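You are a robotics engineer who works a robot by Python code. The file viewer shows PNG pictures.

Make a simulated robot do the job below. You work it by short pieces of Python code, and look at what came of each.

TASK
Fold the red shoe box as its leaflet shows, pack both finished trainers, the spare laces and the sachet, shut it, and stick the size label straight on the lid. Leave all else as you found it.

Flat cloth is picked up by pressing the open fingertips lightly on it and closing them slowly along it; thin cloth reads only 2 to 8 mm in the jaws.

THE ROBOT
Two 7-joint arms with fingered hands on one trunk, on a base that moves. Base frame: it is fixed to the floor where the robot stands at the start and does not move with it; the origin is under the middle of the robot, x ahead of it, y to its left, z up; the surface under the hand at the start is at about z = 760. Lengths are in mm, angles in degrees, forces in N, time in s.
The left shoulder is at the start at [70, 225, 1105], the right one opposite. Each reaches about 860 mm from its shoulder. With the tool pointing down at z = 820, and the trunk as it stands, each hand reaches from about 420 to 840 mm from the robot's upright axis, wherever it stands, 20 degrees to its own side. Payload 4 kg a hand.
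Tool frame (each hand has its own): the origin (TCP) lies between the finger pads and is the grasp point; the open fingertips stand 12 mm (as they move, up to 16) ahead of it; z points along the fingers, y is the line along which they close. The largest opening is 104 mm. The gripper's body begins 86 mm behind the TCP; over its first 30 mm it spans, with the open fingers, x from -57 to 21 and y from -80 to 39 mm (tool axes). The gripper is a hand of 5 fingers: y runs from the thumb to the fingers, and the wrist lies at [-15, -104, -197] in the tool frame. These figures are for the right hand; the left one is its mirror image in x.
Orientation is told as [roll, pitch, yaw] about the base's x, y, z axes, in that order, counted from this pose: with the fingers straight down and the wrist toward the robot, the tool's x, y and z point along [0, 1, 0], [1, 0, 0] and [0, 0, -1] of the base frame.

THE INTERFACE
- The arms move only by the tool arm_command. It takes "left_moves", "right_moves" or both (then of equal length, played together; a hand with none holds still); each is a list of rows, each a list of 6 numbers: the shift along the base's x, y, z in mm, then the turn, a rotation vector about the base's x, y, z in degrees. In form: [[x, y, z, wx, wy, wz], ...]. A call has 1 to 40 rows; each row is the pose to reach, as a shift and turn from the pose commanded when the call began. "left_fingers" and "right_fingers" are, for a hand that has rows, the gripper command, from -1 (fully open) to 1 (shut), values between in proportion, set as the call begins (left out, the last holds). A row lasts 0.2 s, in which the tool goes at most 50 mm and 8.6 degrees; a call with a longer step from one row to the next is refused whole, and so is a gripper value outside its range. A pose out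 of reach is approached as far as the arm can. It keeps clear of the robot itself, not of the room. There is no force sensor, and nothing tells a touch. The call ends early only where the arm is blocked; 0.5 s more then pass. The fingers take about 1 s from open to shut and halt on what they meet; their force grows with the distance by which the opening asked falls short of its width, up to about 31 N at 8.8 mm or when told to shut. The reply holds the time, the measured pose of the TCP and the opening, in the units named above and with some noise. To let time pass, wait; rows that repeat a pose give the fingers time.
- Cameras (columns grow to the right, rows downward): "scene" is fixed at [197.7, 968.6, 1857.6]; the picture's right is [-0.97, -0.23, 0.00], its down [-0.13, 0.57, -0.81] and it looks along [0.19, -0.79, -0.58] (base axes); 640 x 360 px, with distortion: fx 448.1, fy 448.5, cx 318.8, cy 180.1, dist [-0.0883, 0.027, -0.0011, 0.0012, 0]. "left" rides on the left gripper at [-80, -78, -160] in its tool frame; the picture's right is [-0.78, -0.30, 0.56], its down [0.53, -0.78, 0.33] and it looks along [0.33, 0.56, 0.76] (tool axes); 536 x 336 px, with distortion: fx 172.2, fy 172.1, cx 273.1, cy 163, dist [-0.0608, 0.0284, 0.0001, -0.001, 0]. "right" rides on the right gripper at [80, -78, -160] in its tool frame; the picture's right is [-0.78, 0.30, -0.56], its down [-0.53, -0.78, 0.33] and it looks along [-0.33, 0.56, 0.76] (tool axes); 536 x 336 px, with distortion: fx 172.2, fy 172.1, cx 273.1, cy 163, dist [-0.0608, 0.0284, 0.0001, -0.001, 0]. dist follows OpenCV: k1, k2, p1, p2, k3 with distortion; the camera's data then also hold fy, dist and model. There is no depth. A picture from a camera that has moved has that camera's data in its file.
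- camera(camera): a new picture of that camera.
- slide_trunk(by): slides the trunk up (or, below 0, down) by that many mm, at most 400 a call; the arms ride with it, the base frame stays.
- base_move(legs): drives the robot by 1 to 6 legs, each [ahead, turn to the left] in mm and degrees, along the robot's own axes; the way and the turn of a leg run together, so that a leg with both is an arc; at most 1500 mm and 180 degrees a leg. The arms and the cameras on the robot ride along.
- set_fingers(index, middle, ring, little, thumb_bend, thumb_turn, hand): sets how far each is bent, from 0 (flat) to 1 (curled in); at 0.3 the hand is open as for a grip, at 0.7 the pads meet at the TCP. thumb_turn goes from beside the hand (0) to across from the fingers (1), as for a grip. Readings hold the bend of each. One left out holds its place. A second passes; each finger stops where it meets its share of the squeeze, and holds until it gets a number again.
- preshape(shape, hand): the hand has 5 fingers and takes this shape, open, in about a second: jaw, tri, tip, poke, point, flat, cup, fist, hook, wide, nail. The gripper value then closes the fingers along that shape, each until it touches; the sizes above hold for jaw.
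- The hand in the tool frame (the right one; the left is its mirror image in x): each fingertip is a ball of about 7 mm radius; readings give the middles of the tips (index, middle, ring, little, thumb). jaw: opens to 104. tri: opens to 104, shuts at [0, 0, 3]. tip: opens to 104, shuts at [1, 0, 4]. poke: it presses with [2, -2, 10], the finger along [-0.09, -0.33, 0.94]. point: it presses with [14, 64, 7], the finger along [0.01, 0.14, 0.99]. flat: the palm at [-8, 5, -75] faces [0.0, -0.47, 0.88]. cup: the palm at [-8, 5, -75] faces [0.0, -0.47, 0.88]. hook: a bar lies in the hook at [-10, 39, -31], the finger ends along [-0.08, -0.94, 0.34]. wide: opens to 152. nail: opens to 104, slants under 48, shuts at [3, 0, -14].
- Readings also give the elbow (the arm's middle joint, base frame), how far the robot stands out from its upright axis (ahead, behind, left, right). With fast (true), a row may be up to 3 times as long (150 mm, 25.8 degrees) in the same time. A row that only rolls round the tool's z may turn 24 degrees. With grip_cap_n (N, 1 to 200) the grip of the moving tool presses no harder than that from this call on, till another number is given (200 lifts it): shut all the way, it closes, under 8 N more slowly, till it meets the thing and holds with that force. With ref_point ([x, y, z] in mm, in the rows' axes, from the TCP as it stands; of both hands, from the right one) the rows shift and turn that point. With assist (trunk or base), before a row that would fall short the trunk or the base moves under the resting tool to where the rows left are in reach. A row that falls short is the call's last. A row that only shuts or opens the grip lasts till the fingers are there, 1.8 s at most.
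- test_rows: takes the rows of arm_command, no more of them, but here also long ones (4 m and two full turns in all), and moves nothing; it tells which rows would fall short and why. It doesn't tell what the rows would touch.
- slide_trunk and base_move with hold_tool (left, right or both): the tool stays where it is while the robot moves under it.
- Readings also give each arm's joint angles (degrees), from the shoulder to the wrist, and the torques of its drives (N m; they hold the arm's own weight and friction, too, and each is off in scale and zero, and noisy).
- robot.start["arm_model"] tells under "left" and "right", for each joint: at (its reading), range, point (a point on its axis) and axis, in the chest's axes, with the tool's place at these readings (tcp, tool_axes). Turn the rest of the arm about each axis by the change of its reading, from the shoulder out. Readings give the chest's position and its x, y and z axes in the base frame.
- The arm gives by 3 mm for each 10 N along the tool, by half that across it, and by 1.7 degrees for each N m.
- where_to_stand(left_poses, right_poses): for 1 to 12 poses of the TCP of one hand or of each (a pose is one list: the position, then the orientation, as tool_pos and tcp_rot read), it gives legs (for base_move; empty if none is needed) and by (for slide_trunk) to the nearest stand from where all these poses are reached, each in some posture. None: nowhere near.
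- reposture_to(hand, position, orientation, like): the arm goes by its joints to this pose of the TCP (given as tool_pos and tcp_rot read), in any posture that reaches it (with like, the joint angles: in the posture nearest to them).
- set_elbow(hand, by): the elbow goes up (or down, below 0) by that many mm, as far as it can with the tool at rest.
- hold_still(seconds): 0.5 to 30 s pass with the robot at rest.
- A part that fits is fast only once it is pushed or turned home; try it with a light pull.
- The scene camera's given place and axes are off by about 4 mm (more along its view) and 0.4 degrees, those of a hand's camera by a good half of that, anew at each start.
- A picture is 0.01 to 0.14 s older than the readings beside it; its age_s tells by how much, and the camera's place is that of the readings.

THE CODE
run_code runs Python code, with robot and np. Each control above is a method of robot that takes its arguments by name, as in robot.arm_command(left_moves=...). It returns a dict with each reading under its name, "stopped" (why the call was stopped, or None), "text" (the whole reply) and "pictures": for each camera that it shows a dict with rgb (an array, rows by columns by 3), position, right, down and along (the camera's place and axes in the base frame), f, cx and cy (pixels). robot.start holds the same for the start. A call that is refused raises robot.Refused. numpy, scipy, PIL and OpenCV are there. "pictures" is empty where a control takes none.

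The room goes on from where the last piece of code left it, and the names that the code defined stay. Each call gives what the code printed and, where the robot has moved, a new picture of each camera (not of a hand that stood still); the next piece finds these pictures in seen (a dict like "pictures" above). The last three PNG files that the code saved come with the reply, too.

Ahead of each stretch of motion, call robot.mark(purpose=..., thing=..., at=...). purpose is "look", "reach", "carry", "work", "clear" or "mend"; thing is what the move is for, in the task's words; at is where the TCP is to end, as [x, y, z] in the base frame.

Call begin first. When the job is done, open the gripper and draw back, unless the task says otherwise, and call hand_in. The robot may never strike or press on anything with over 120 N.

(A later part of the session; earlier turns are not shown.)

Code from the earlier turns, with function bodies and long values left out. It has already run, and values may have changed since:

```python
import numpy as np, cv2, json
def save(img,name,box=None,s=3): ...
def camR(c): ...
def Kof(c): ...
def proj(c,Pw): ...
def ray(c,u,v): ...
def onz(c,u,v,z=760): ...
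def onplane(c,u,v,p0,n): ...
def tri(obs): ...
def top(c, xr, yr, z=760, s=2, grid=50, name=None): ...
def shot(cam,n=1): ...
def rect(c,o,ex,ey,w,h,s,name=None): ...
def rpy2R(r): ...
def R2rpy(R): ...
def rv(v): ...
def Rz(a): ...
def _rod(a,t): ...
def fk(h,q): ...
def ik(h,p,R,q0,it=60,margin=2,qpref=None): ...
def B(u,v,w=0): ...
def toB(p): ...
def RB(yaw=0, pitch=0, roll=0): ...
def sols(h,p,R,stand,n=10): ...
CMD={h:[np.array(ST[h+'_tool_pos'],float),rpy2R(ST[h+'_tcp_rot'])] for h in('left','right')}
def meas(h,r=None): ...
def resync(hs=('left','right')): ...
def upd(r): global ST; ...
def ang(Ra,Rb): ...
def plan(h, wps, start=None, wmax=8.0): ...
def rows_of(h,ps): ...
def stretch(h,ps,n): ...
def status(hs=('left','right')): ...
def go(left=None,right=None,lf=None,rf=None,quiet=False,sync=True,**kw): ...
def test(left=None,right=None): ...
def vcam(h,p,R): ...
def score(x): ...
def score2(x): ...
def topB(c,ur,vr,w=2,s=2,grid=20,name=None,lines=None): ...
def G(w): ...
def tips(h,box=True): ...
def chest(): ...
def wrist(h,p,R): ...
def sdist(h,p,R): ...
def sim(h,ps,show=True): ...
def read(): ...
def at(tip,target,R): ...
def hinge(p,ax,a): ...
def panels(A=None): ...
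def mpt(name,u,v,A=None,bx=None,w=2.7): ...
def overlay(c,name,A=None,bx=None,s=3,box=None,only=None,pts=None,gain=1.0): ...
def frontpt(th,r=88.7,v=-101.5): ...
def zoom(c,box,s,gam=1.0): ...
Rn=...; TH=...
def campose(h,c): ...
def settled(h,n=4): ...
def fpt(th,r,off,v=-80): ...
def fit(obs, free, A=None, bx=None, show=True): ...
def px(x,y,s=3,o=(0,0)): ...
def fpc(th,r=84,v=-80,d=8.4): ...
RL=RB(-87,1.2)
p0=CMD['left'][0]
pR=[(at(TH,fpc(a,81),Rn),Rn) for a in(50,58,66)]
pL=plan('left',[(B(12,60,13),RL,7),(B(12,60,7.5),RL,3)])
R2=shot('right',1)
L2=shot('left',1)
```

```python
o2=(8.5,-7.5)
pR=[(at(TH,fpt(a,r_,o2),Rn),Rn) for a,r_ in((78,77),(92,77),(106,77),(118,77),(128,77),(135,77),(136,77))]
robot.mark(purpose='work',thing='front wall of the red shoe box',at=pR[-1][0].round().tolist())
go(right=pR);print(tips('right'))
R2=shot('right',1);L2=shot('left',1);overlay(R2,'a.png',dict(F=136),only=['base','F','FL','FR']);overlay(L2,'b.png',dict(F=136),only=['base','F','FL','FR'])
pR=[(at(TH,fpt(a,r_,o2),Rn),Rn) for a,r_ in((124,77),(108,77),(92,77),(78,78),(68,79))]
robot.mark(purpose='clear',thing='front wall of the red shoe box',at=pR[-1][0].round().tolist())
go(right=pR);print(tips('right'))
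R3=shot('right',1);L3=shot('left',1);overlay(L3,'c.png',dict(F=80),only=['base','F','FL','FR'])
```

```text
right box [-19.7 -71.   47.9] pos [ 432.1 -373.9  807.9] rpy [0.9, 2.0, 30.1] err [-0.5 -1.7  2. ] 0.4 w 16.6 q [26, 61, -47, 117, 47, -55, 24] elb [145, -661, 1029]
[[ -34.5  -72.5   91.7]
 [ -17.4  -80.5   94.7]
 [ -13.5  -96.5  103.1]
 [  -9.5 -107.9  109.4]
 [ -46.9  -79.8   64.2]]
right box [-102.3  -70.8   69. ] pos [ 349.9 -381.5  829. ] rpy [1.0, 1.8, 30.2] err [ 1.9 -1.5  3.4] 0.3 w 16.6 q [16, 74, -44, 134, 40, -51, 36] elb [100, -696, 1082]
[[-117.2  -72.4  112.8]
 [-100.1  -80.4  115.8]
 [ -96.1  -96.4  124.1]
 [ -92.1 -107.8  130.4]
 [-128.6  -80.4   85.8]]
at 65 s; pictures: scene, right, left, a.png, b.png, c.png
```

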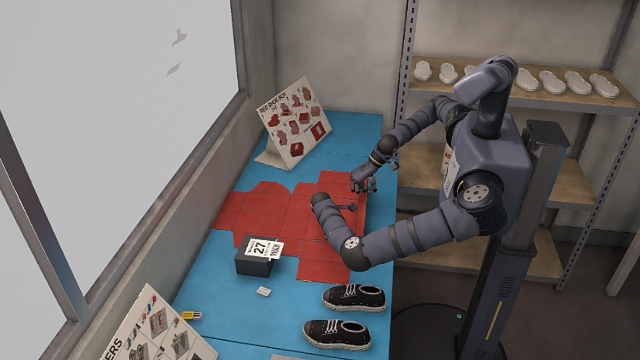

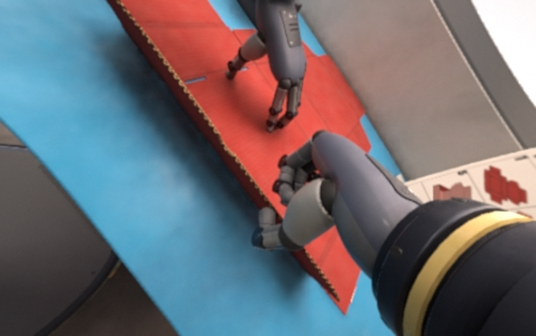

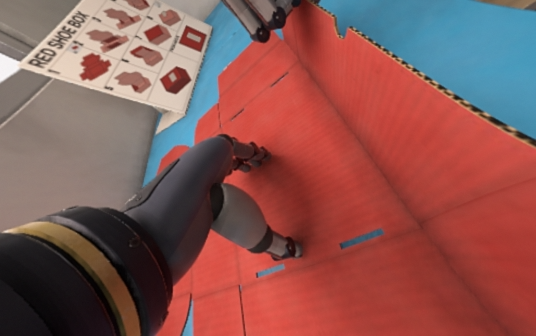

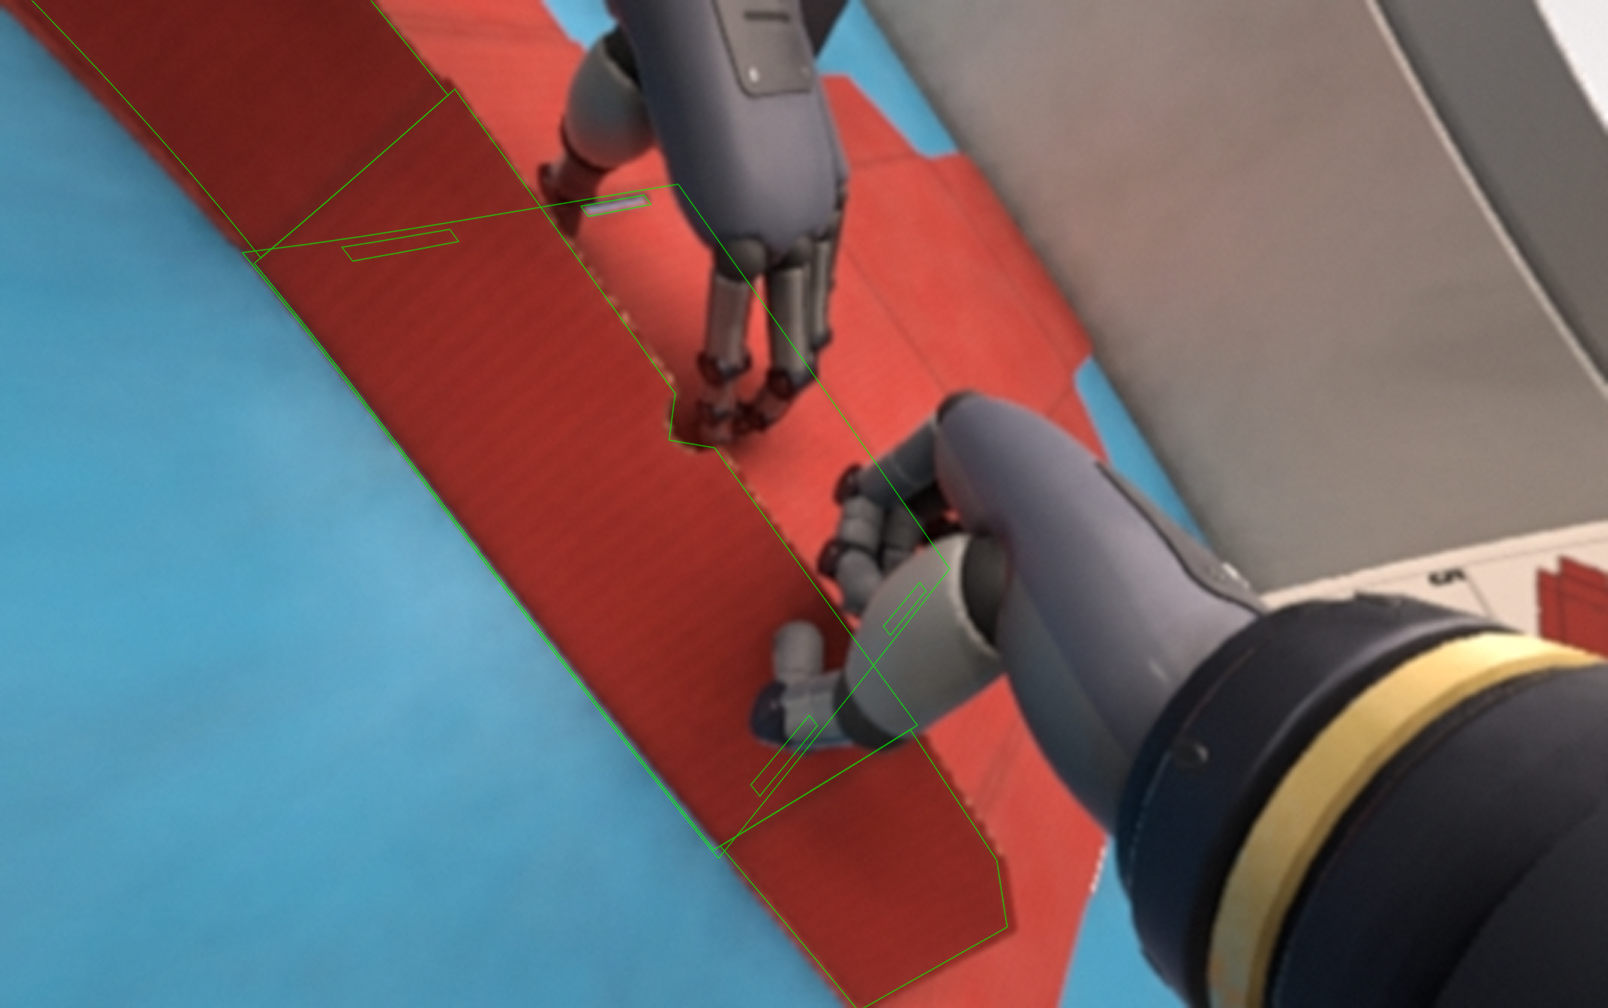

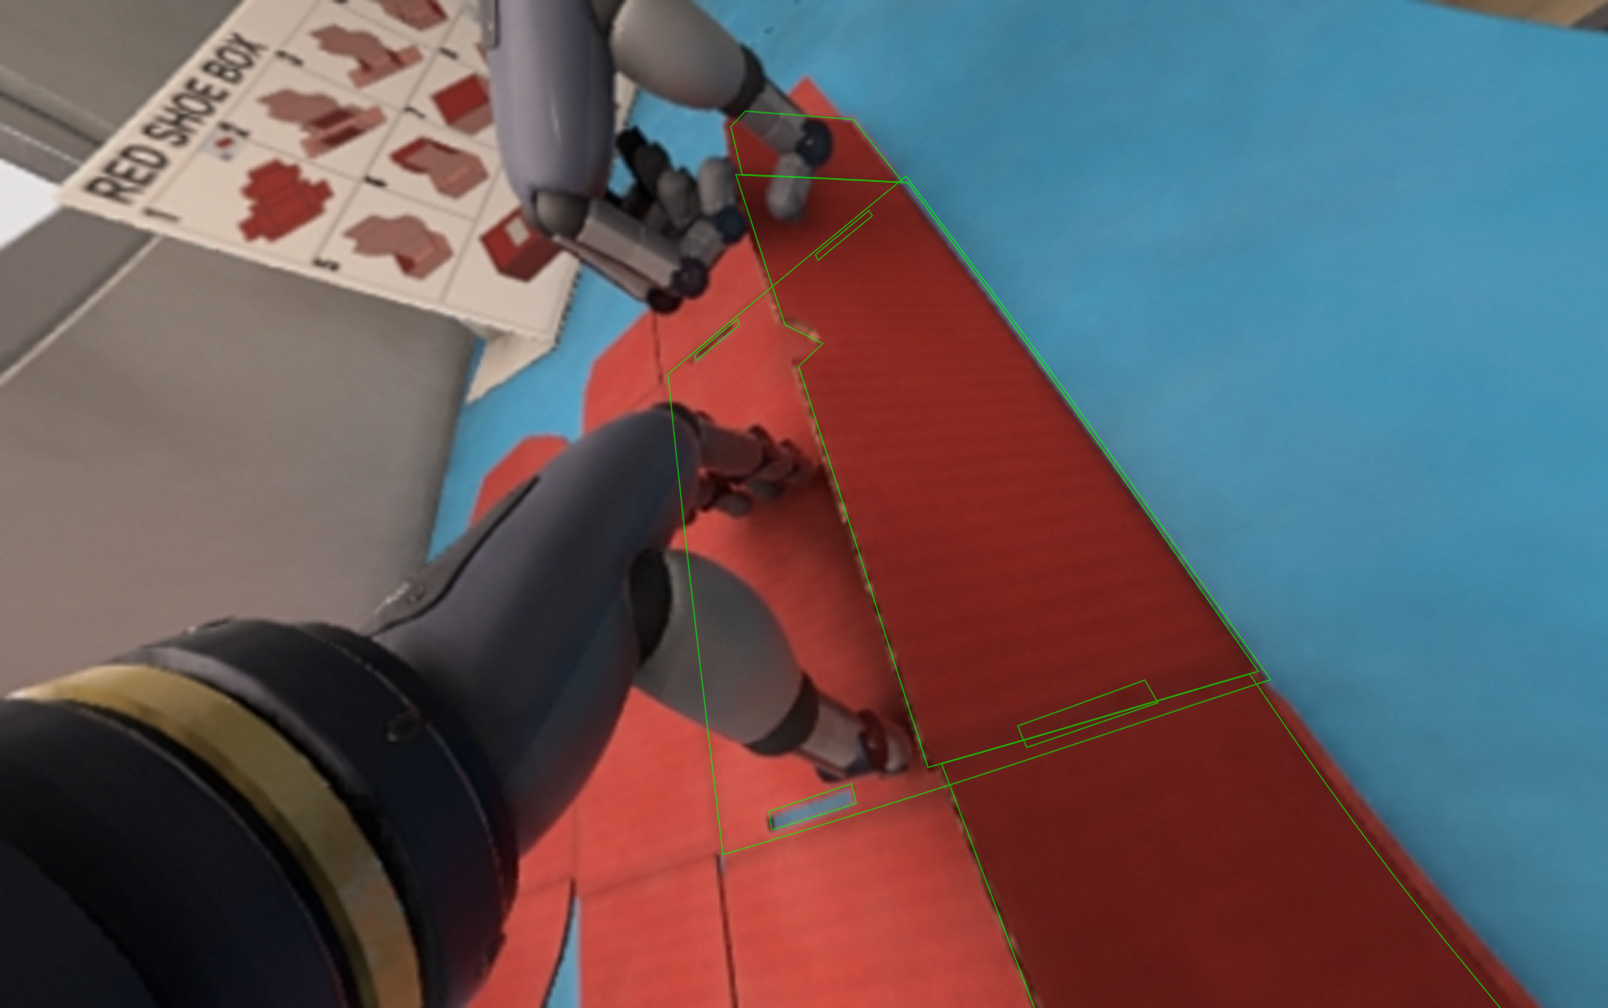

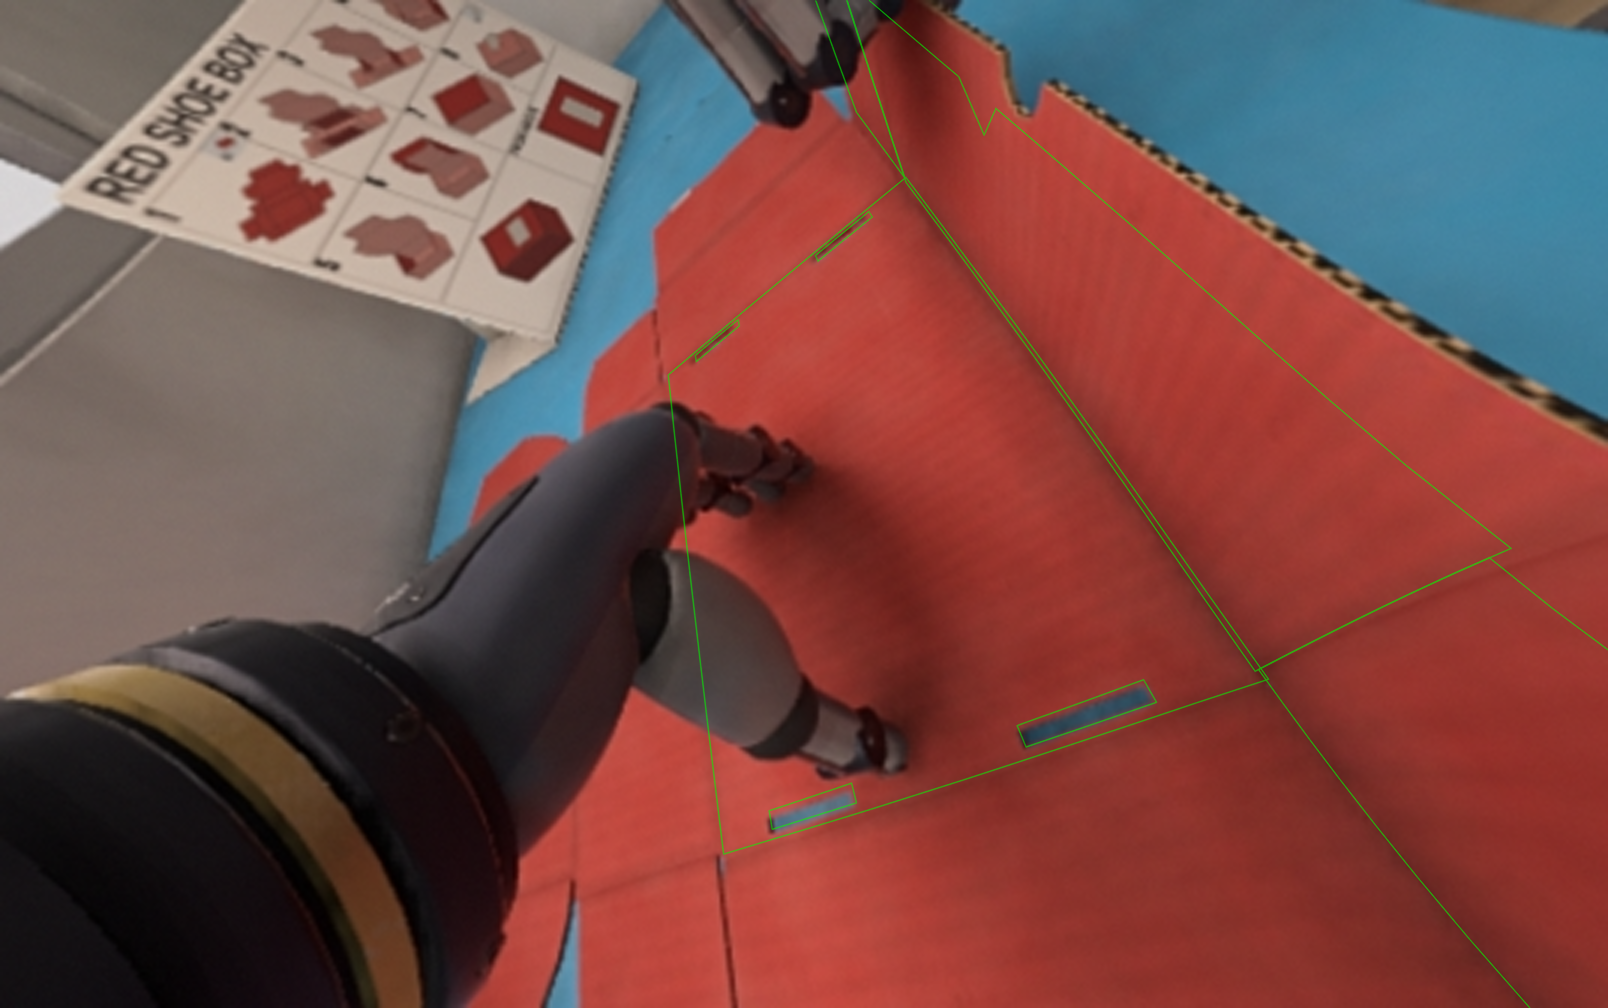

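```python
def fitF(c,pts,F0=60): return fit([(c,'F',-183,v,2.7,*px(*p)) for v,p in pts],['F'],dict(F=F0))
fitF(L3,[(11,(1044,85)),(-11,(1002,52))])
def pol(a,r,v=-80): t=np.radians(a);return B(-92-r*np.cos(t),v,1.4+r*np.sin(t))
pR=[(at(TH,pol(a,r_),Rn),Rn) for a,r_ in((58,87),(50,87),(45,87))]
robot.mark(purpose='clear',thing='front wall of the red shoe box',at=pR[-1][0].round().tolist())
go(right=pR);t=tips('right');print(t,np.degrees(np.arctan2(t[:,2]-1.4,-92-t[:,0])),np.hypot(t[:,2]-1.4,-92-t[:,0]))
R3=shot('right',1);L3=shot('left',1);overlay(L3,'a.png',dict(F=55),only=['base','F','FL','FR']);overlay(R3,'b.png',dict(F=55),only=['base','F','FL','FR'])
```

```text
{'F': 72.7} res [-0.3 -1.2 -0.3 -0.1]
right box [-126.9  -71.7   49.5] pos [ 325.5 -384.8  809.5] rpy [0.9, 2.1, 30.3] err [ 0.7 -2.5  3.1] 0.2 w 16.3 q [10, 76, -45, 135, 33, -48, 41] elb [85, -702, 1092]
[[-141.6  -73.2   93.3]
 [-124.5  -81.1   96.4]
 [-120.5  -97.2  104.7]
 [-116.4 -108.5  111. ]
 [-153.2  -81.3   66.5]] [61.64350544 71.11391263 74.57606135 77.44905327 46.76866635] [104.43069472 100.40542814 107.15941396 112.28321335  89.35015389]
at 67 s; pictures: scene, right, a.png, b.png
```

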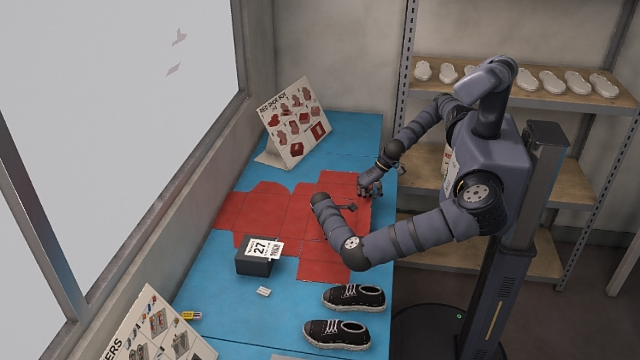

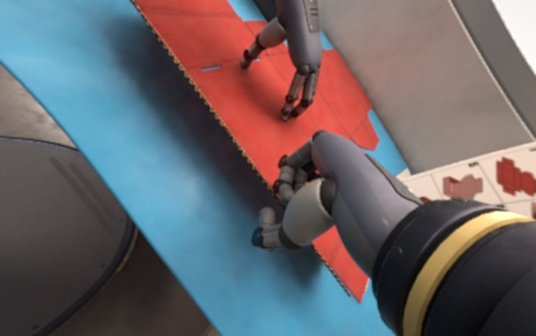

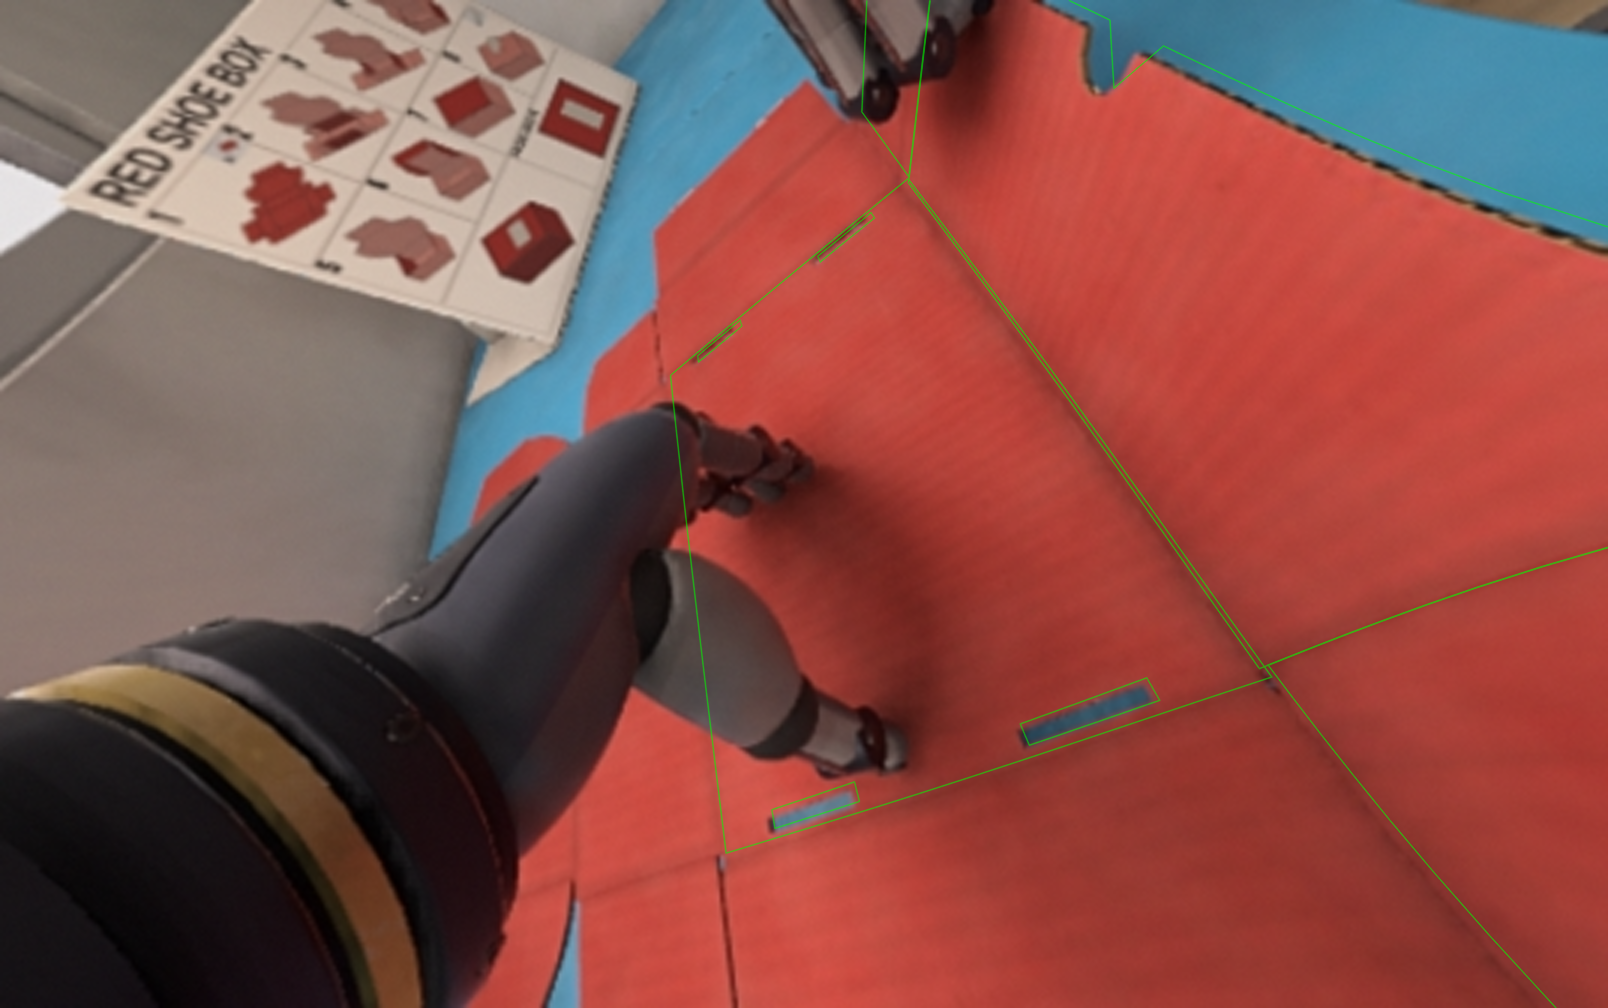

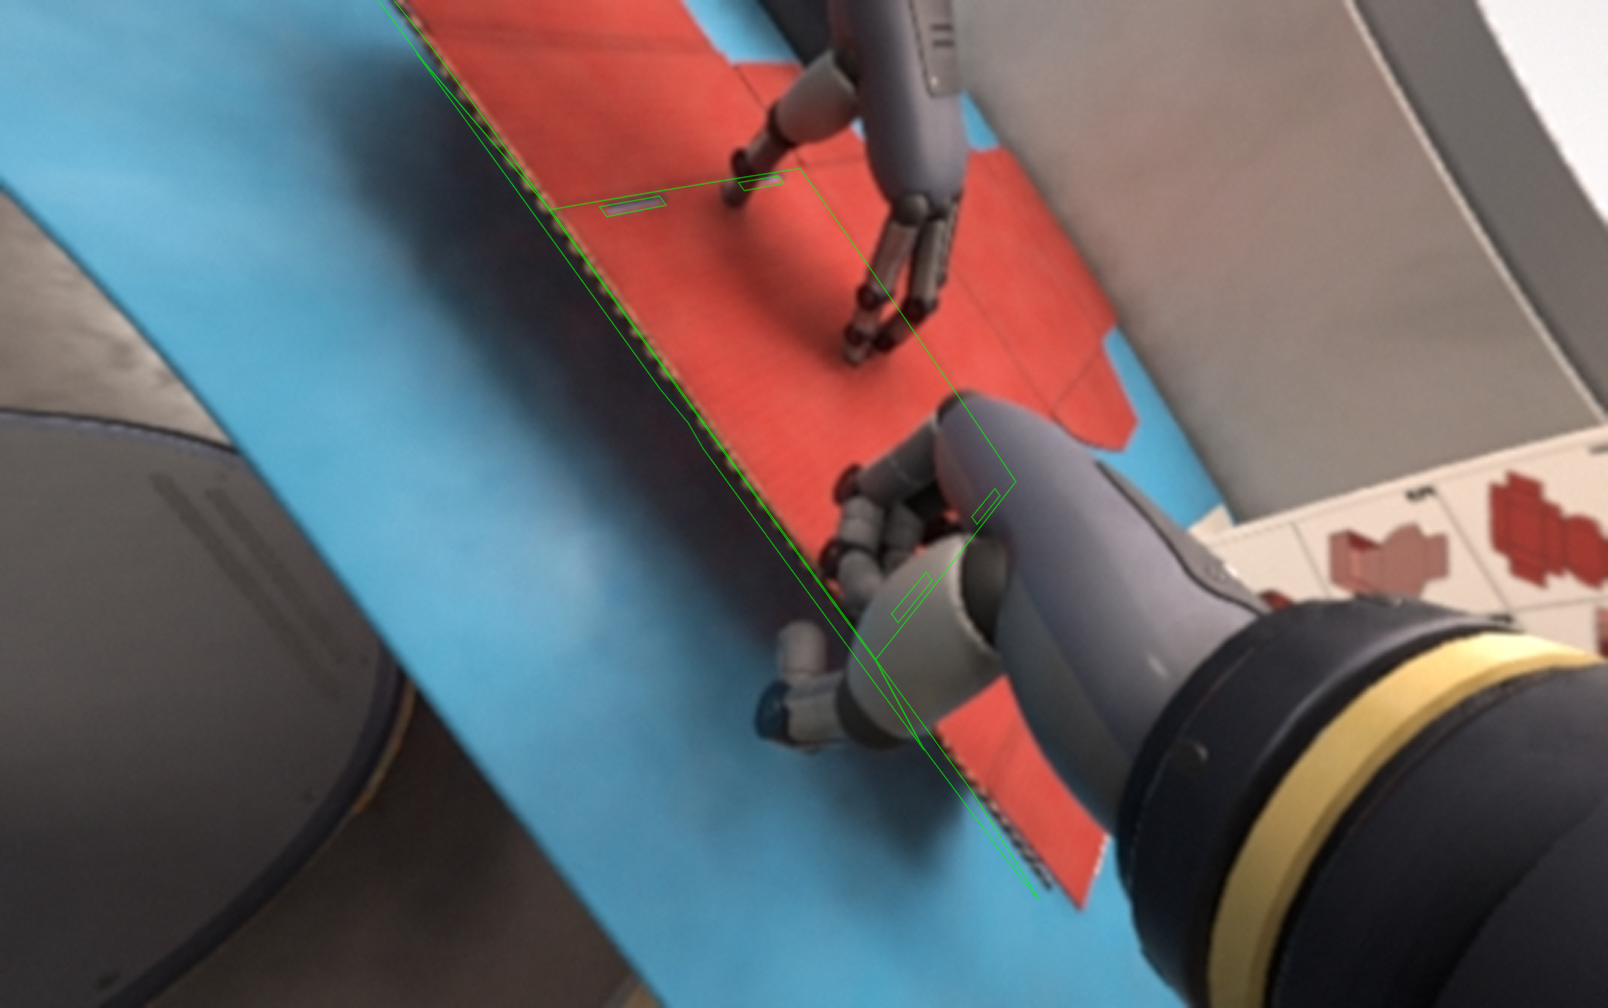

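```python
A1,_=fitF(L3,[(11,(1137,55)),(-11,(1083,27))])
p,R=meas('right')
for n,a,b in(('dip',(835,555),(938,48)),('pip',(847,485),(880,103))):
    q,er=tri([(R3,*px(*a)),(L3,*px(*b))]);t=toB(q);an=np.degrees(np.arctan2(t[2]-1.4,-92-t[0]));rr=np.hypot(t[2]-1.4,-92-t[0])
    print(n,t.round(1),er,'tool',(R.T@(q-p)).round(1),round(an,1),round(rr,1),'gap',round(rr*np.sin(np.radians(an-A1['F'])),1))
save(L3['rgb'],'a.png',(240,0,400,70),9);save(R3['rgb'],'b.png',(220,130,340,260),9)
```

```text
{'F': 59.5} res [-0.8 -1.5  0.3 -0.9]
dip [-118.6  -66.6   71.8] [4.0, 4.0] tool [  1.6   8.8 -22.6] 69.3 75.3 gap 12.8
pip [-95.  -51.2  75.8] [7.1, 7.1] tool [  5.7  36.6 -27.6] 87.7 74.5 gap 35.2
at 67 s; pictures: a.png, b.png
```

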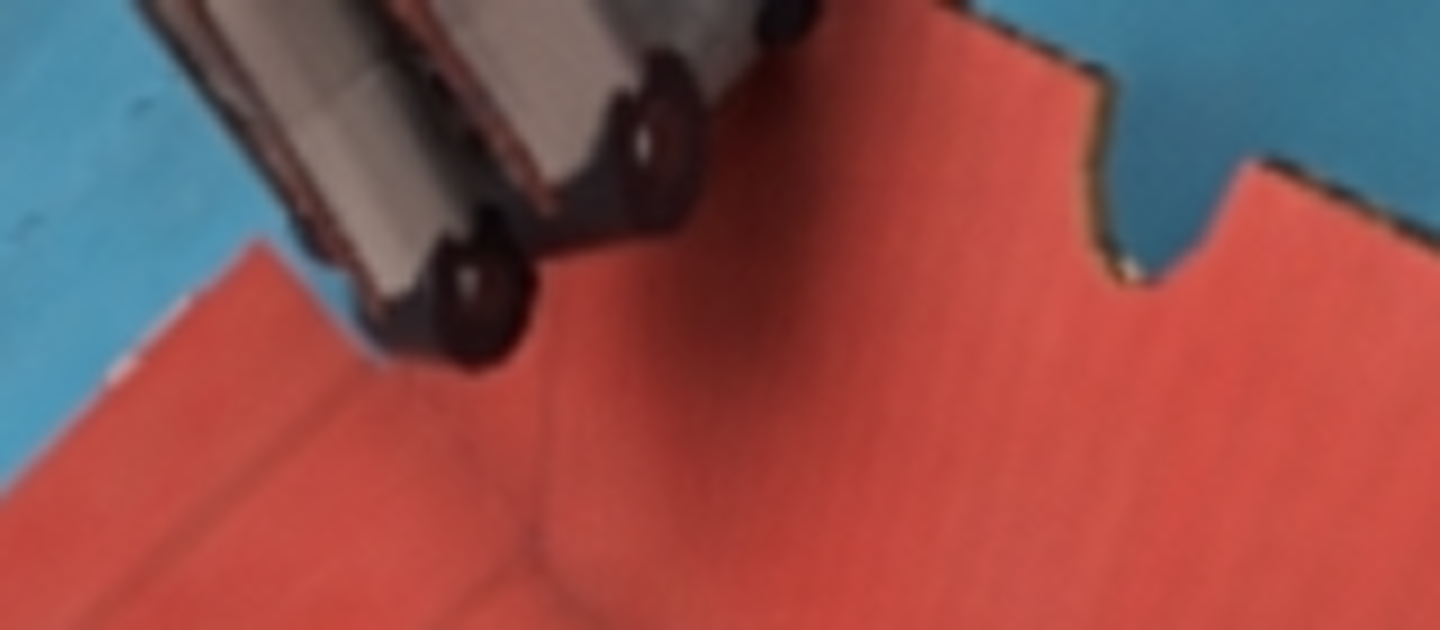

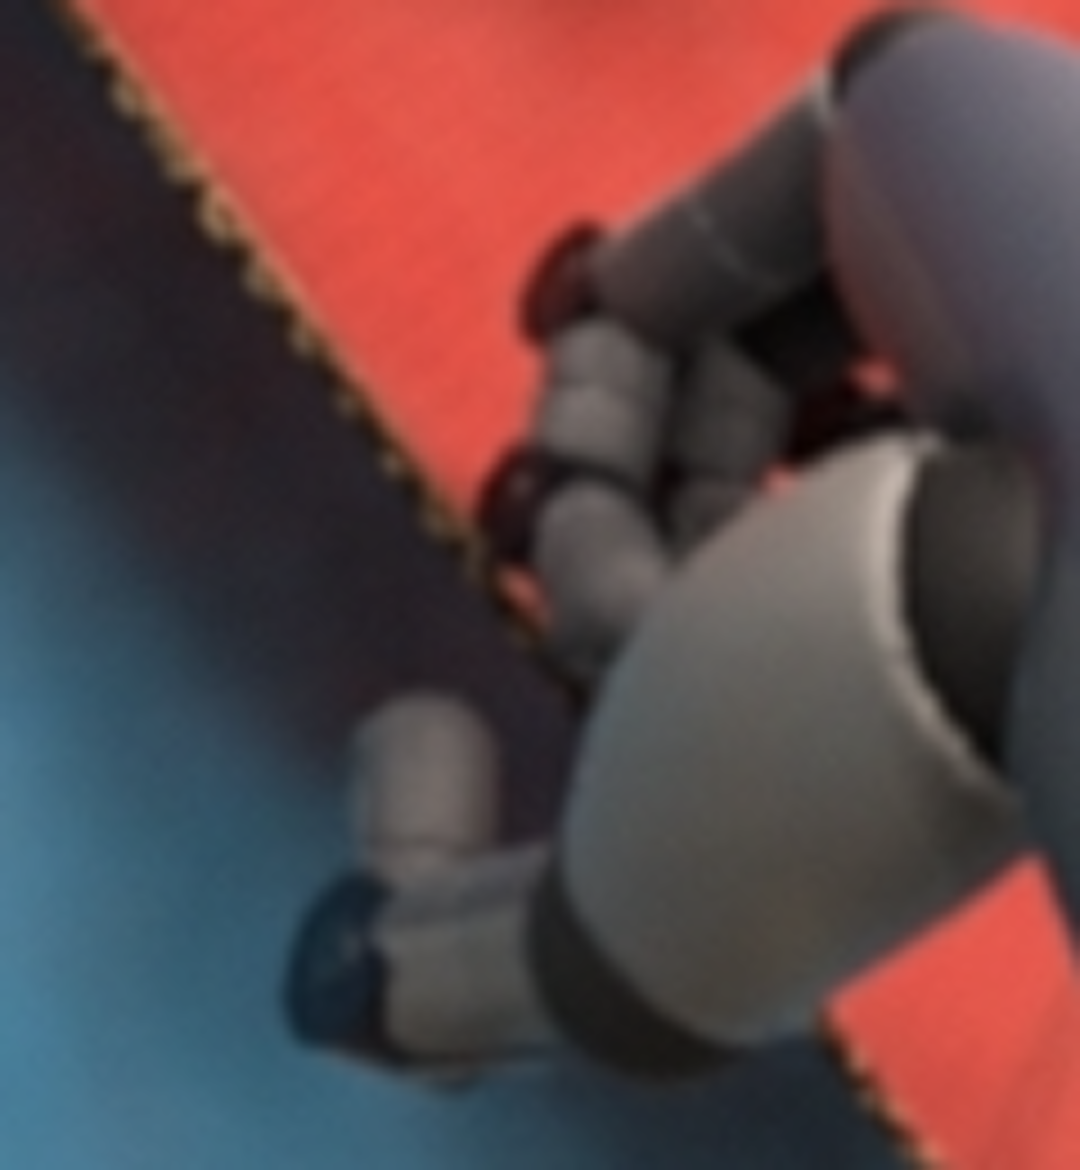

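```python
pR=[(at(TH,pol(a,r_),Rn),Rn) for a,r_ in((58,85),(74,84))]+[(at(TH,fpt(a,75,o2),Rn),Rn) for a in(100,116,132,144,152,158)]
pR+=pR[-1:]*10
robot.mark(purpose='work',thing='front wall of the red shoe box',at=pR[-1][0].round().tolist())
go(right=pR);print(tips('right'))
L2=shot('left',1);overlay(L2,'a.png',dict(F=158),only=['base','F','FL','FR'])
pR=[(at(TH,fpt(a,75,o2),Rn),Rn) for a in(146,130,114,98)]+[(at(TH,pol(a,r_),Rn),Rn) for a,r_ in((80,84),(70,85),(64,85))]
robot.mark(purpose='clear',thing='front wall of the red shoe box',at=pR[-1][0].round().tolist())
go(right=pR);t=tips('right');print(np.degrees(np.arctan2(t[:,2]-1.4,-92-t[:,0])),np.hypot(t[:,2]-1.4,-92-t[:,0]))
R3=shot('right',1);L3=shot('left',1);overlay(L3,'b.png',dict(F=80),only=['base','F','FL','FR'])
```

```text
right box [ -8.4 -72.6  35.6] pos [ 443.5 -374.4  795.6] rpy [0.7, 2.4, 30.3] err [-3.4 -3.3 15.1] 0.5 w 17.7 q [27, 58, -47, 112, 48, -55, 20] elb [151, -652, 1019]
[[ -23.   -73.9   79.5]
 [  -5.9  -81.7   82.5]
 [  -1.8  -97.7   90.9]
 [   2.3 -109.    97.2]
 [ -37.5  -81.2   50.4]]
right box [-100.6  -72.4   62.4] pos [ 351.7 -383.   822.4] rpy [0.8, 1.8, 30.3] err [ 2.7 -3.2  1.1] 0.3 w 16.5 q [14, 74, -43, 133, 40, -51, 36] elb [98, -694, 1077]
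[77.29748152 86.55261315 88.76749265 90.70154591 65.39946921] [107.32683728 108.09560583 116.22689018 122.50918333  84.79681598]
at 73 s; pictures: scene, right, left, a.png, b.png
```

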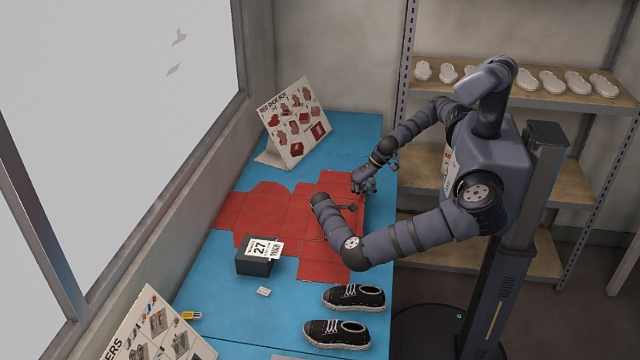

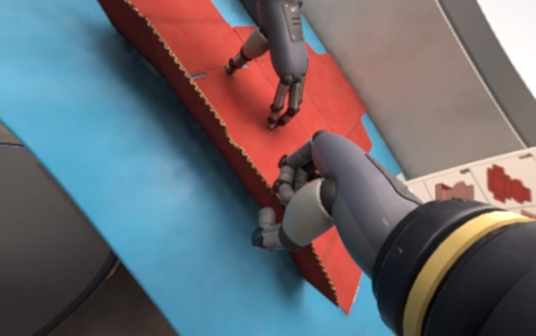

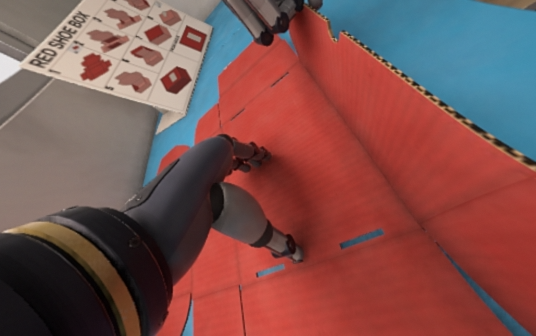

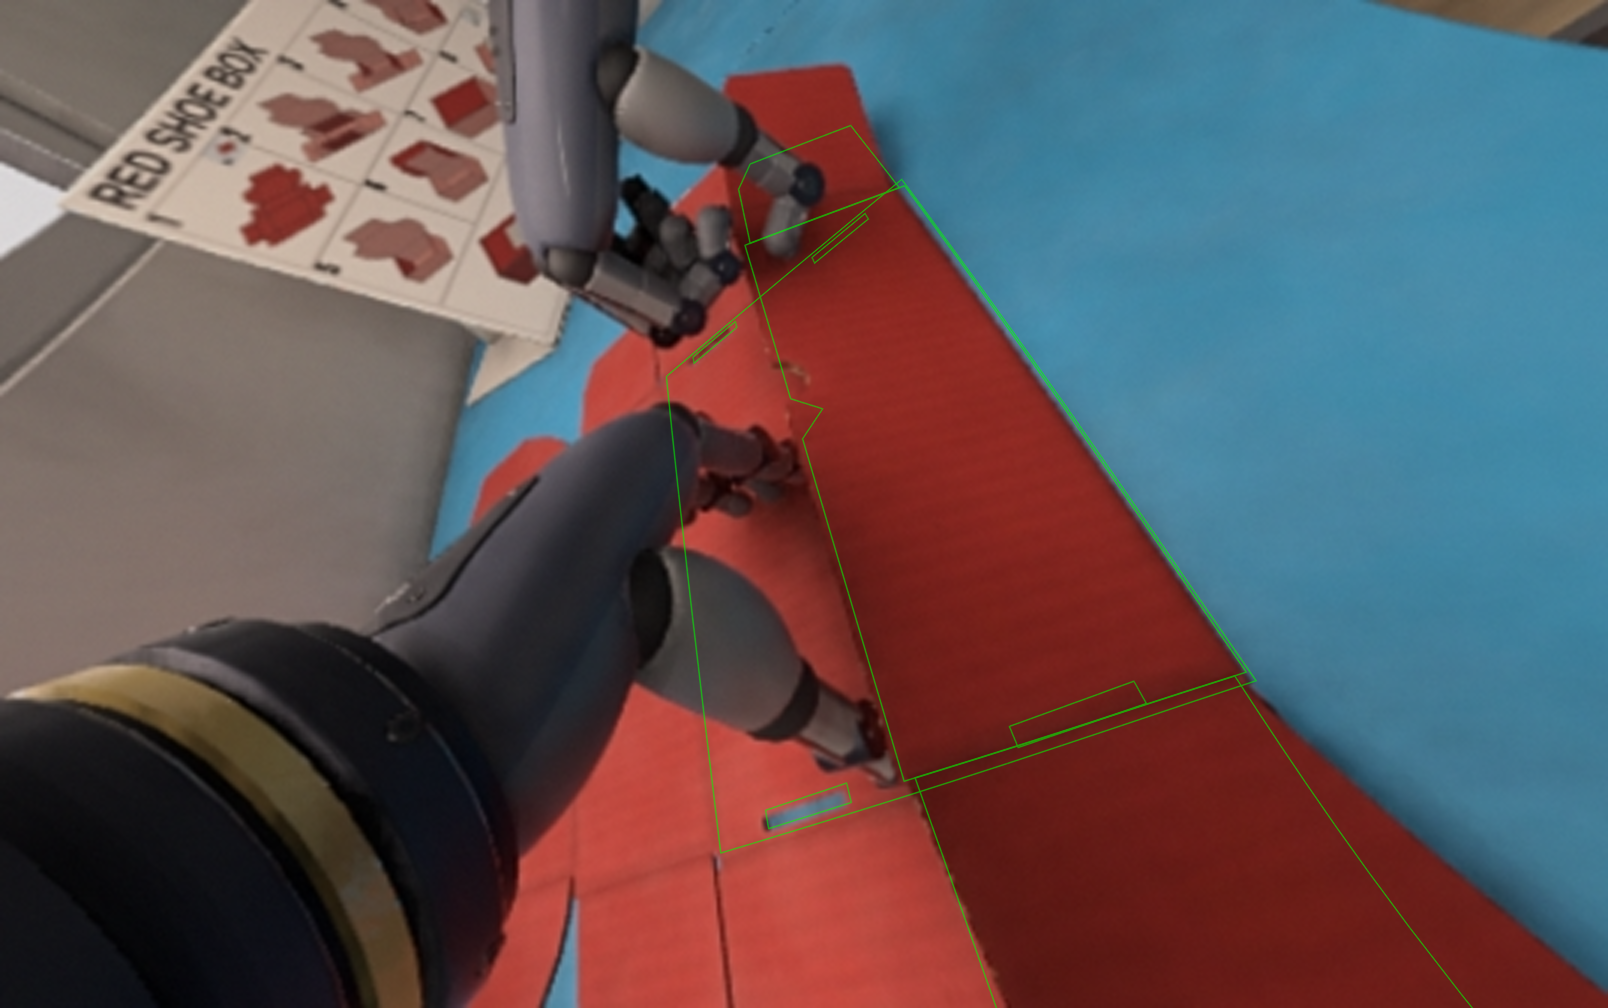

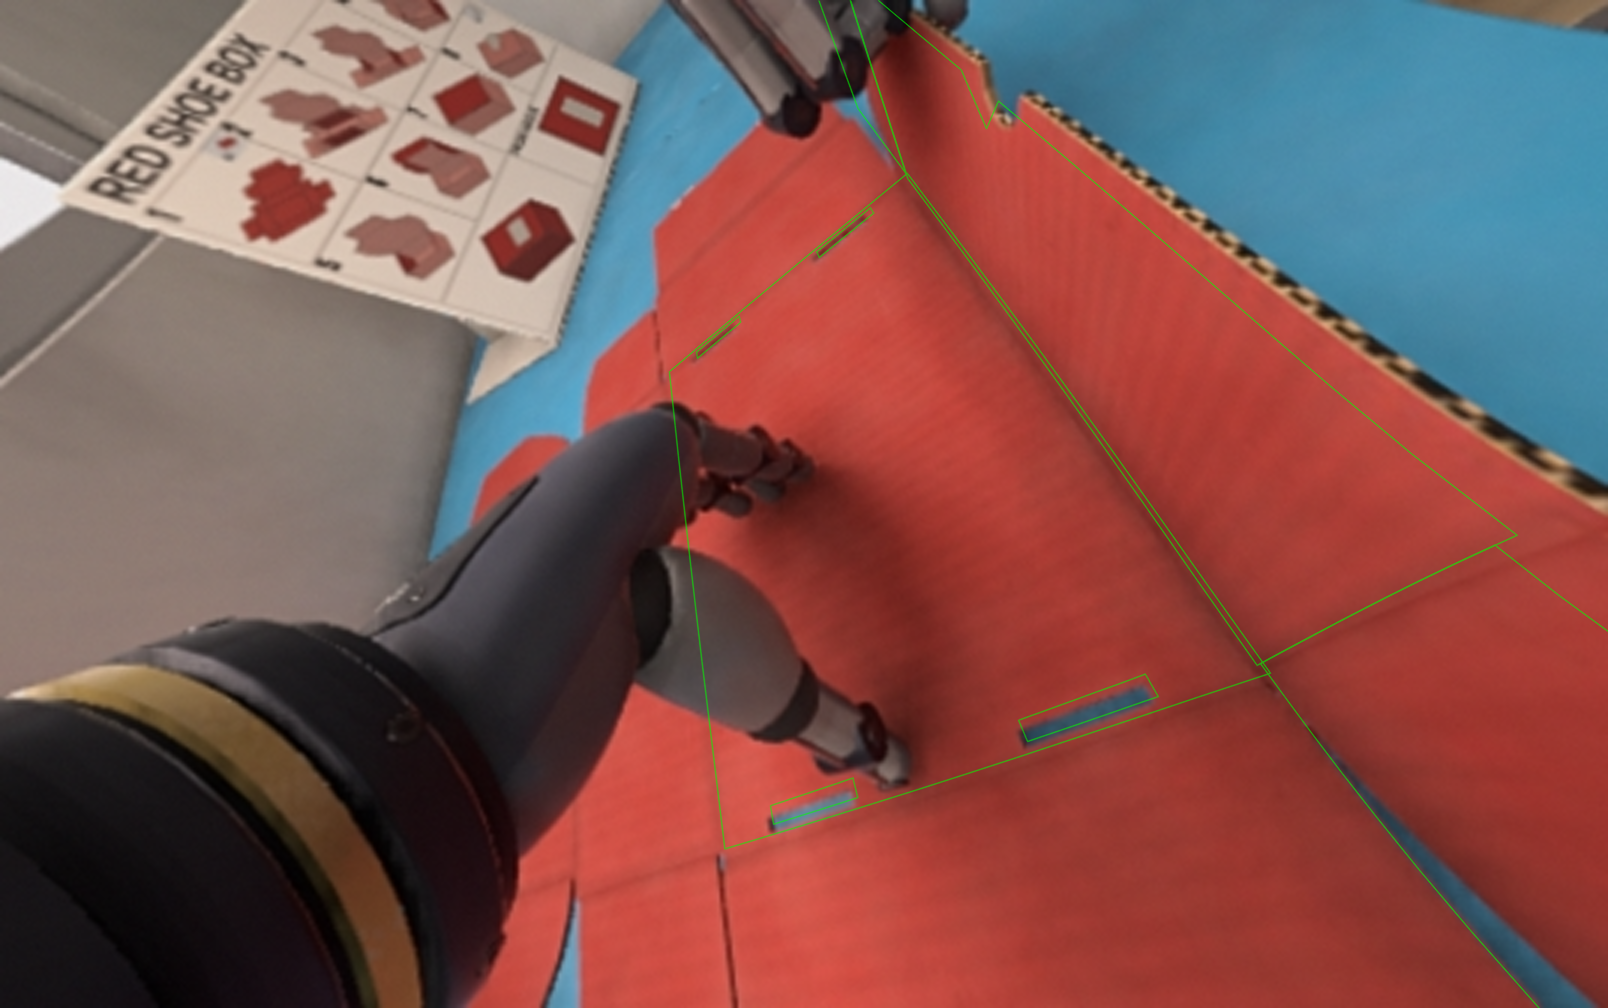

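```python
A1,_=fitF(L3,[(11,(1021,97)),(-11,(980,60))],75)
fit([(L2,'FR',-97,-218,0,*px(850,66)),(L2,'FR',-165,-218,0,*px(735,76)),(L2,'F',-172,0,0,*px(808,378))],['F','FR'],dict(F=145,FR=-20))
R3=shot('right',3)
overlay(R3,'a.png',dict(F=75.5),only=['base','F','FL','FR'])
S2=shot('scene',4);overlay(S2,'b.png',dict(F=75.5),s=8,box=(280,150,420,300),only=['base','F','FL','FR'])
```

```text
{'F': 77.0} res [-1.2 -2.7 -0.6 -0.4]
{'F': 146.9, 'FR': -20.3} res [ 0.8 -1.1  0.1  1.2  2.5 -0.9]
at 73 s; pictures: a.png, b.png
```

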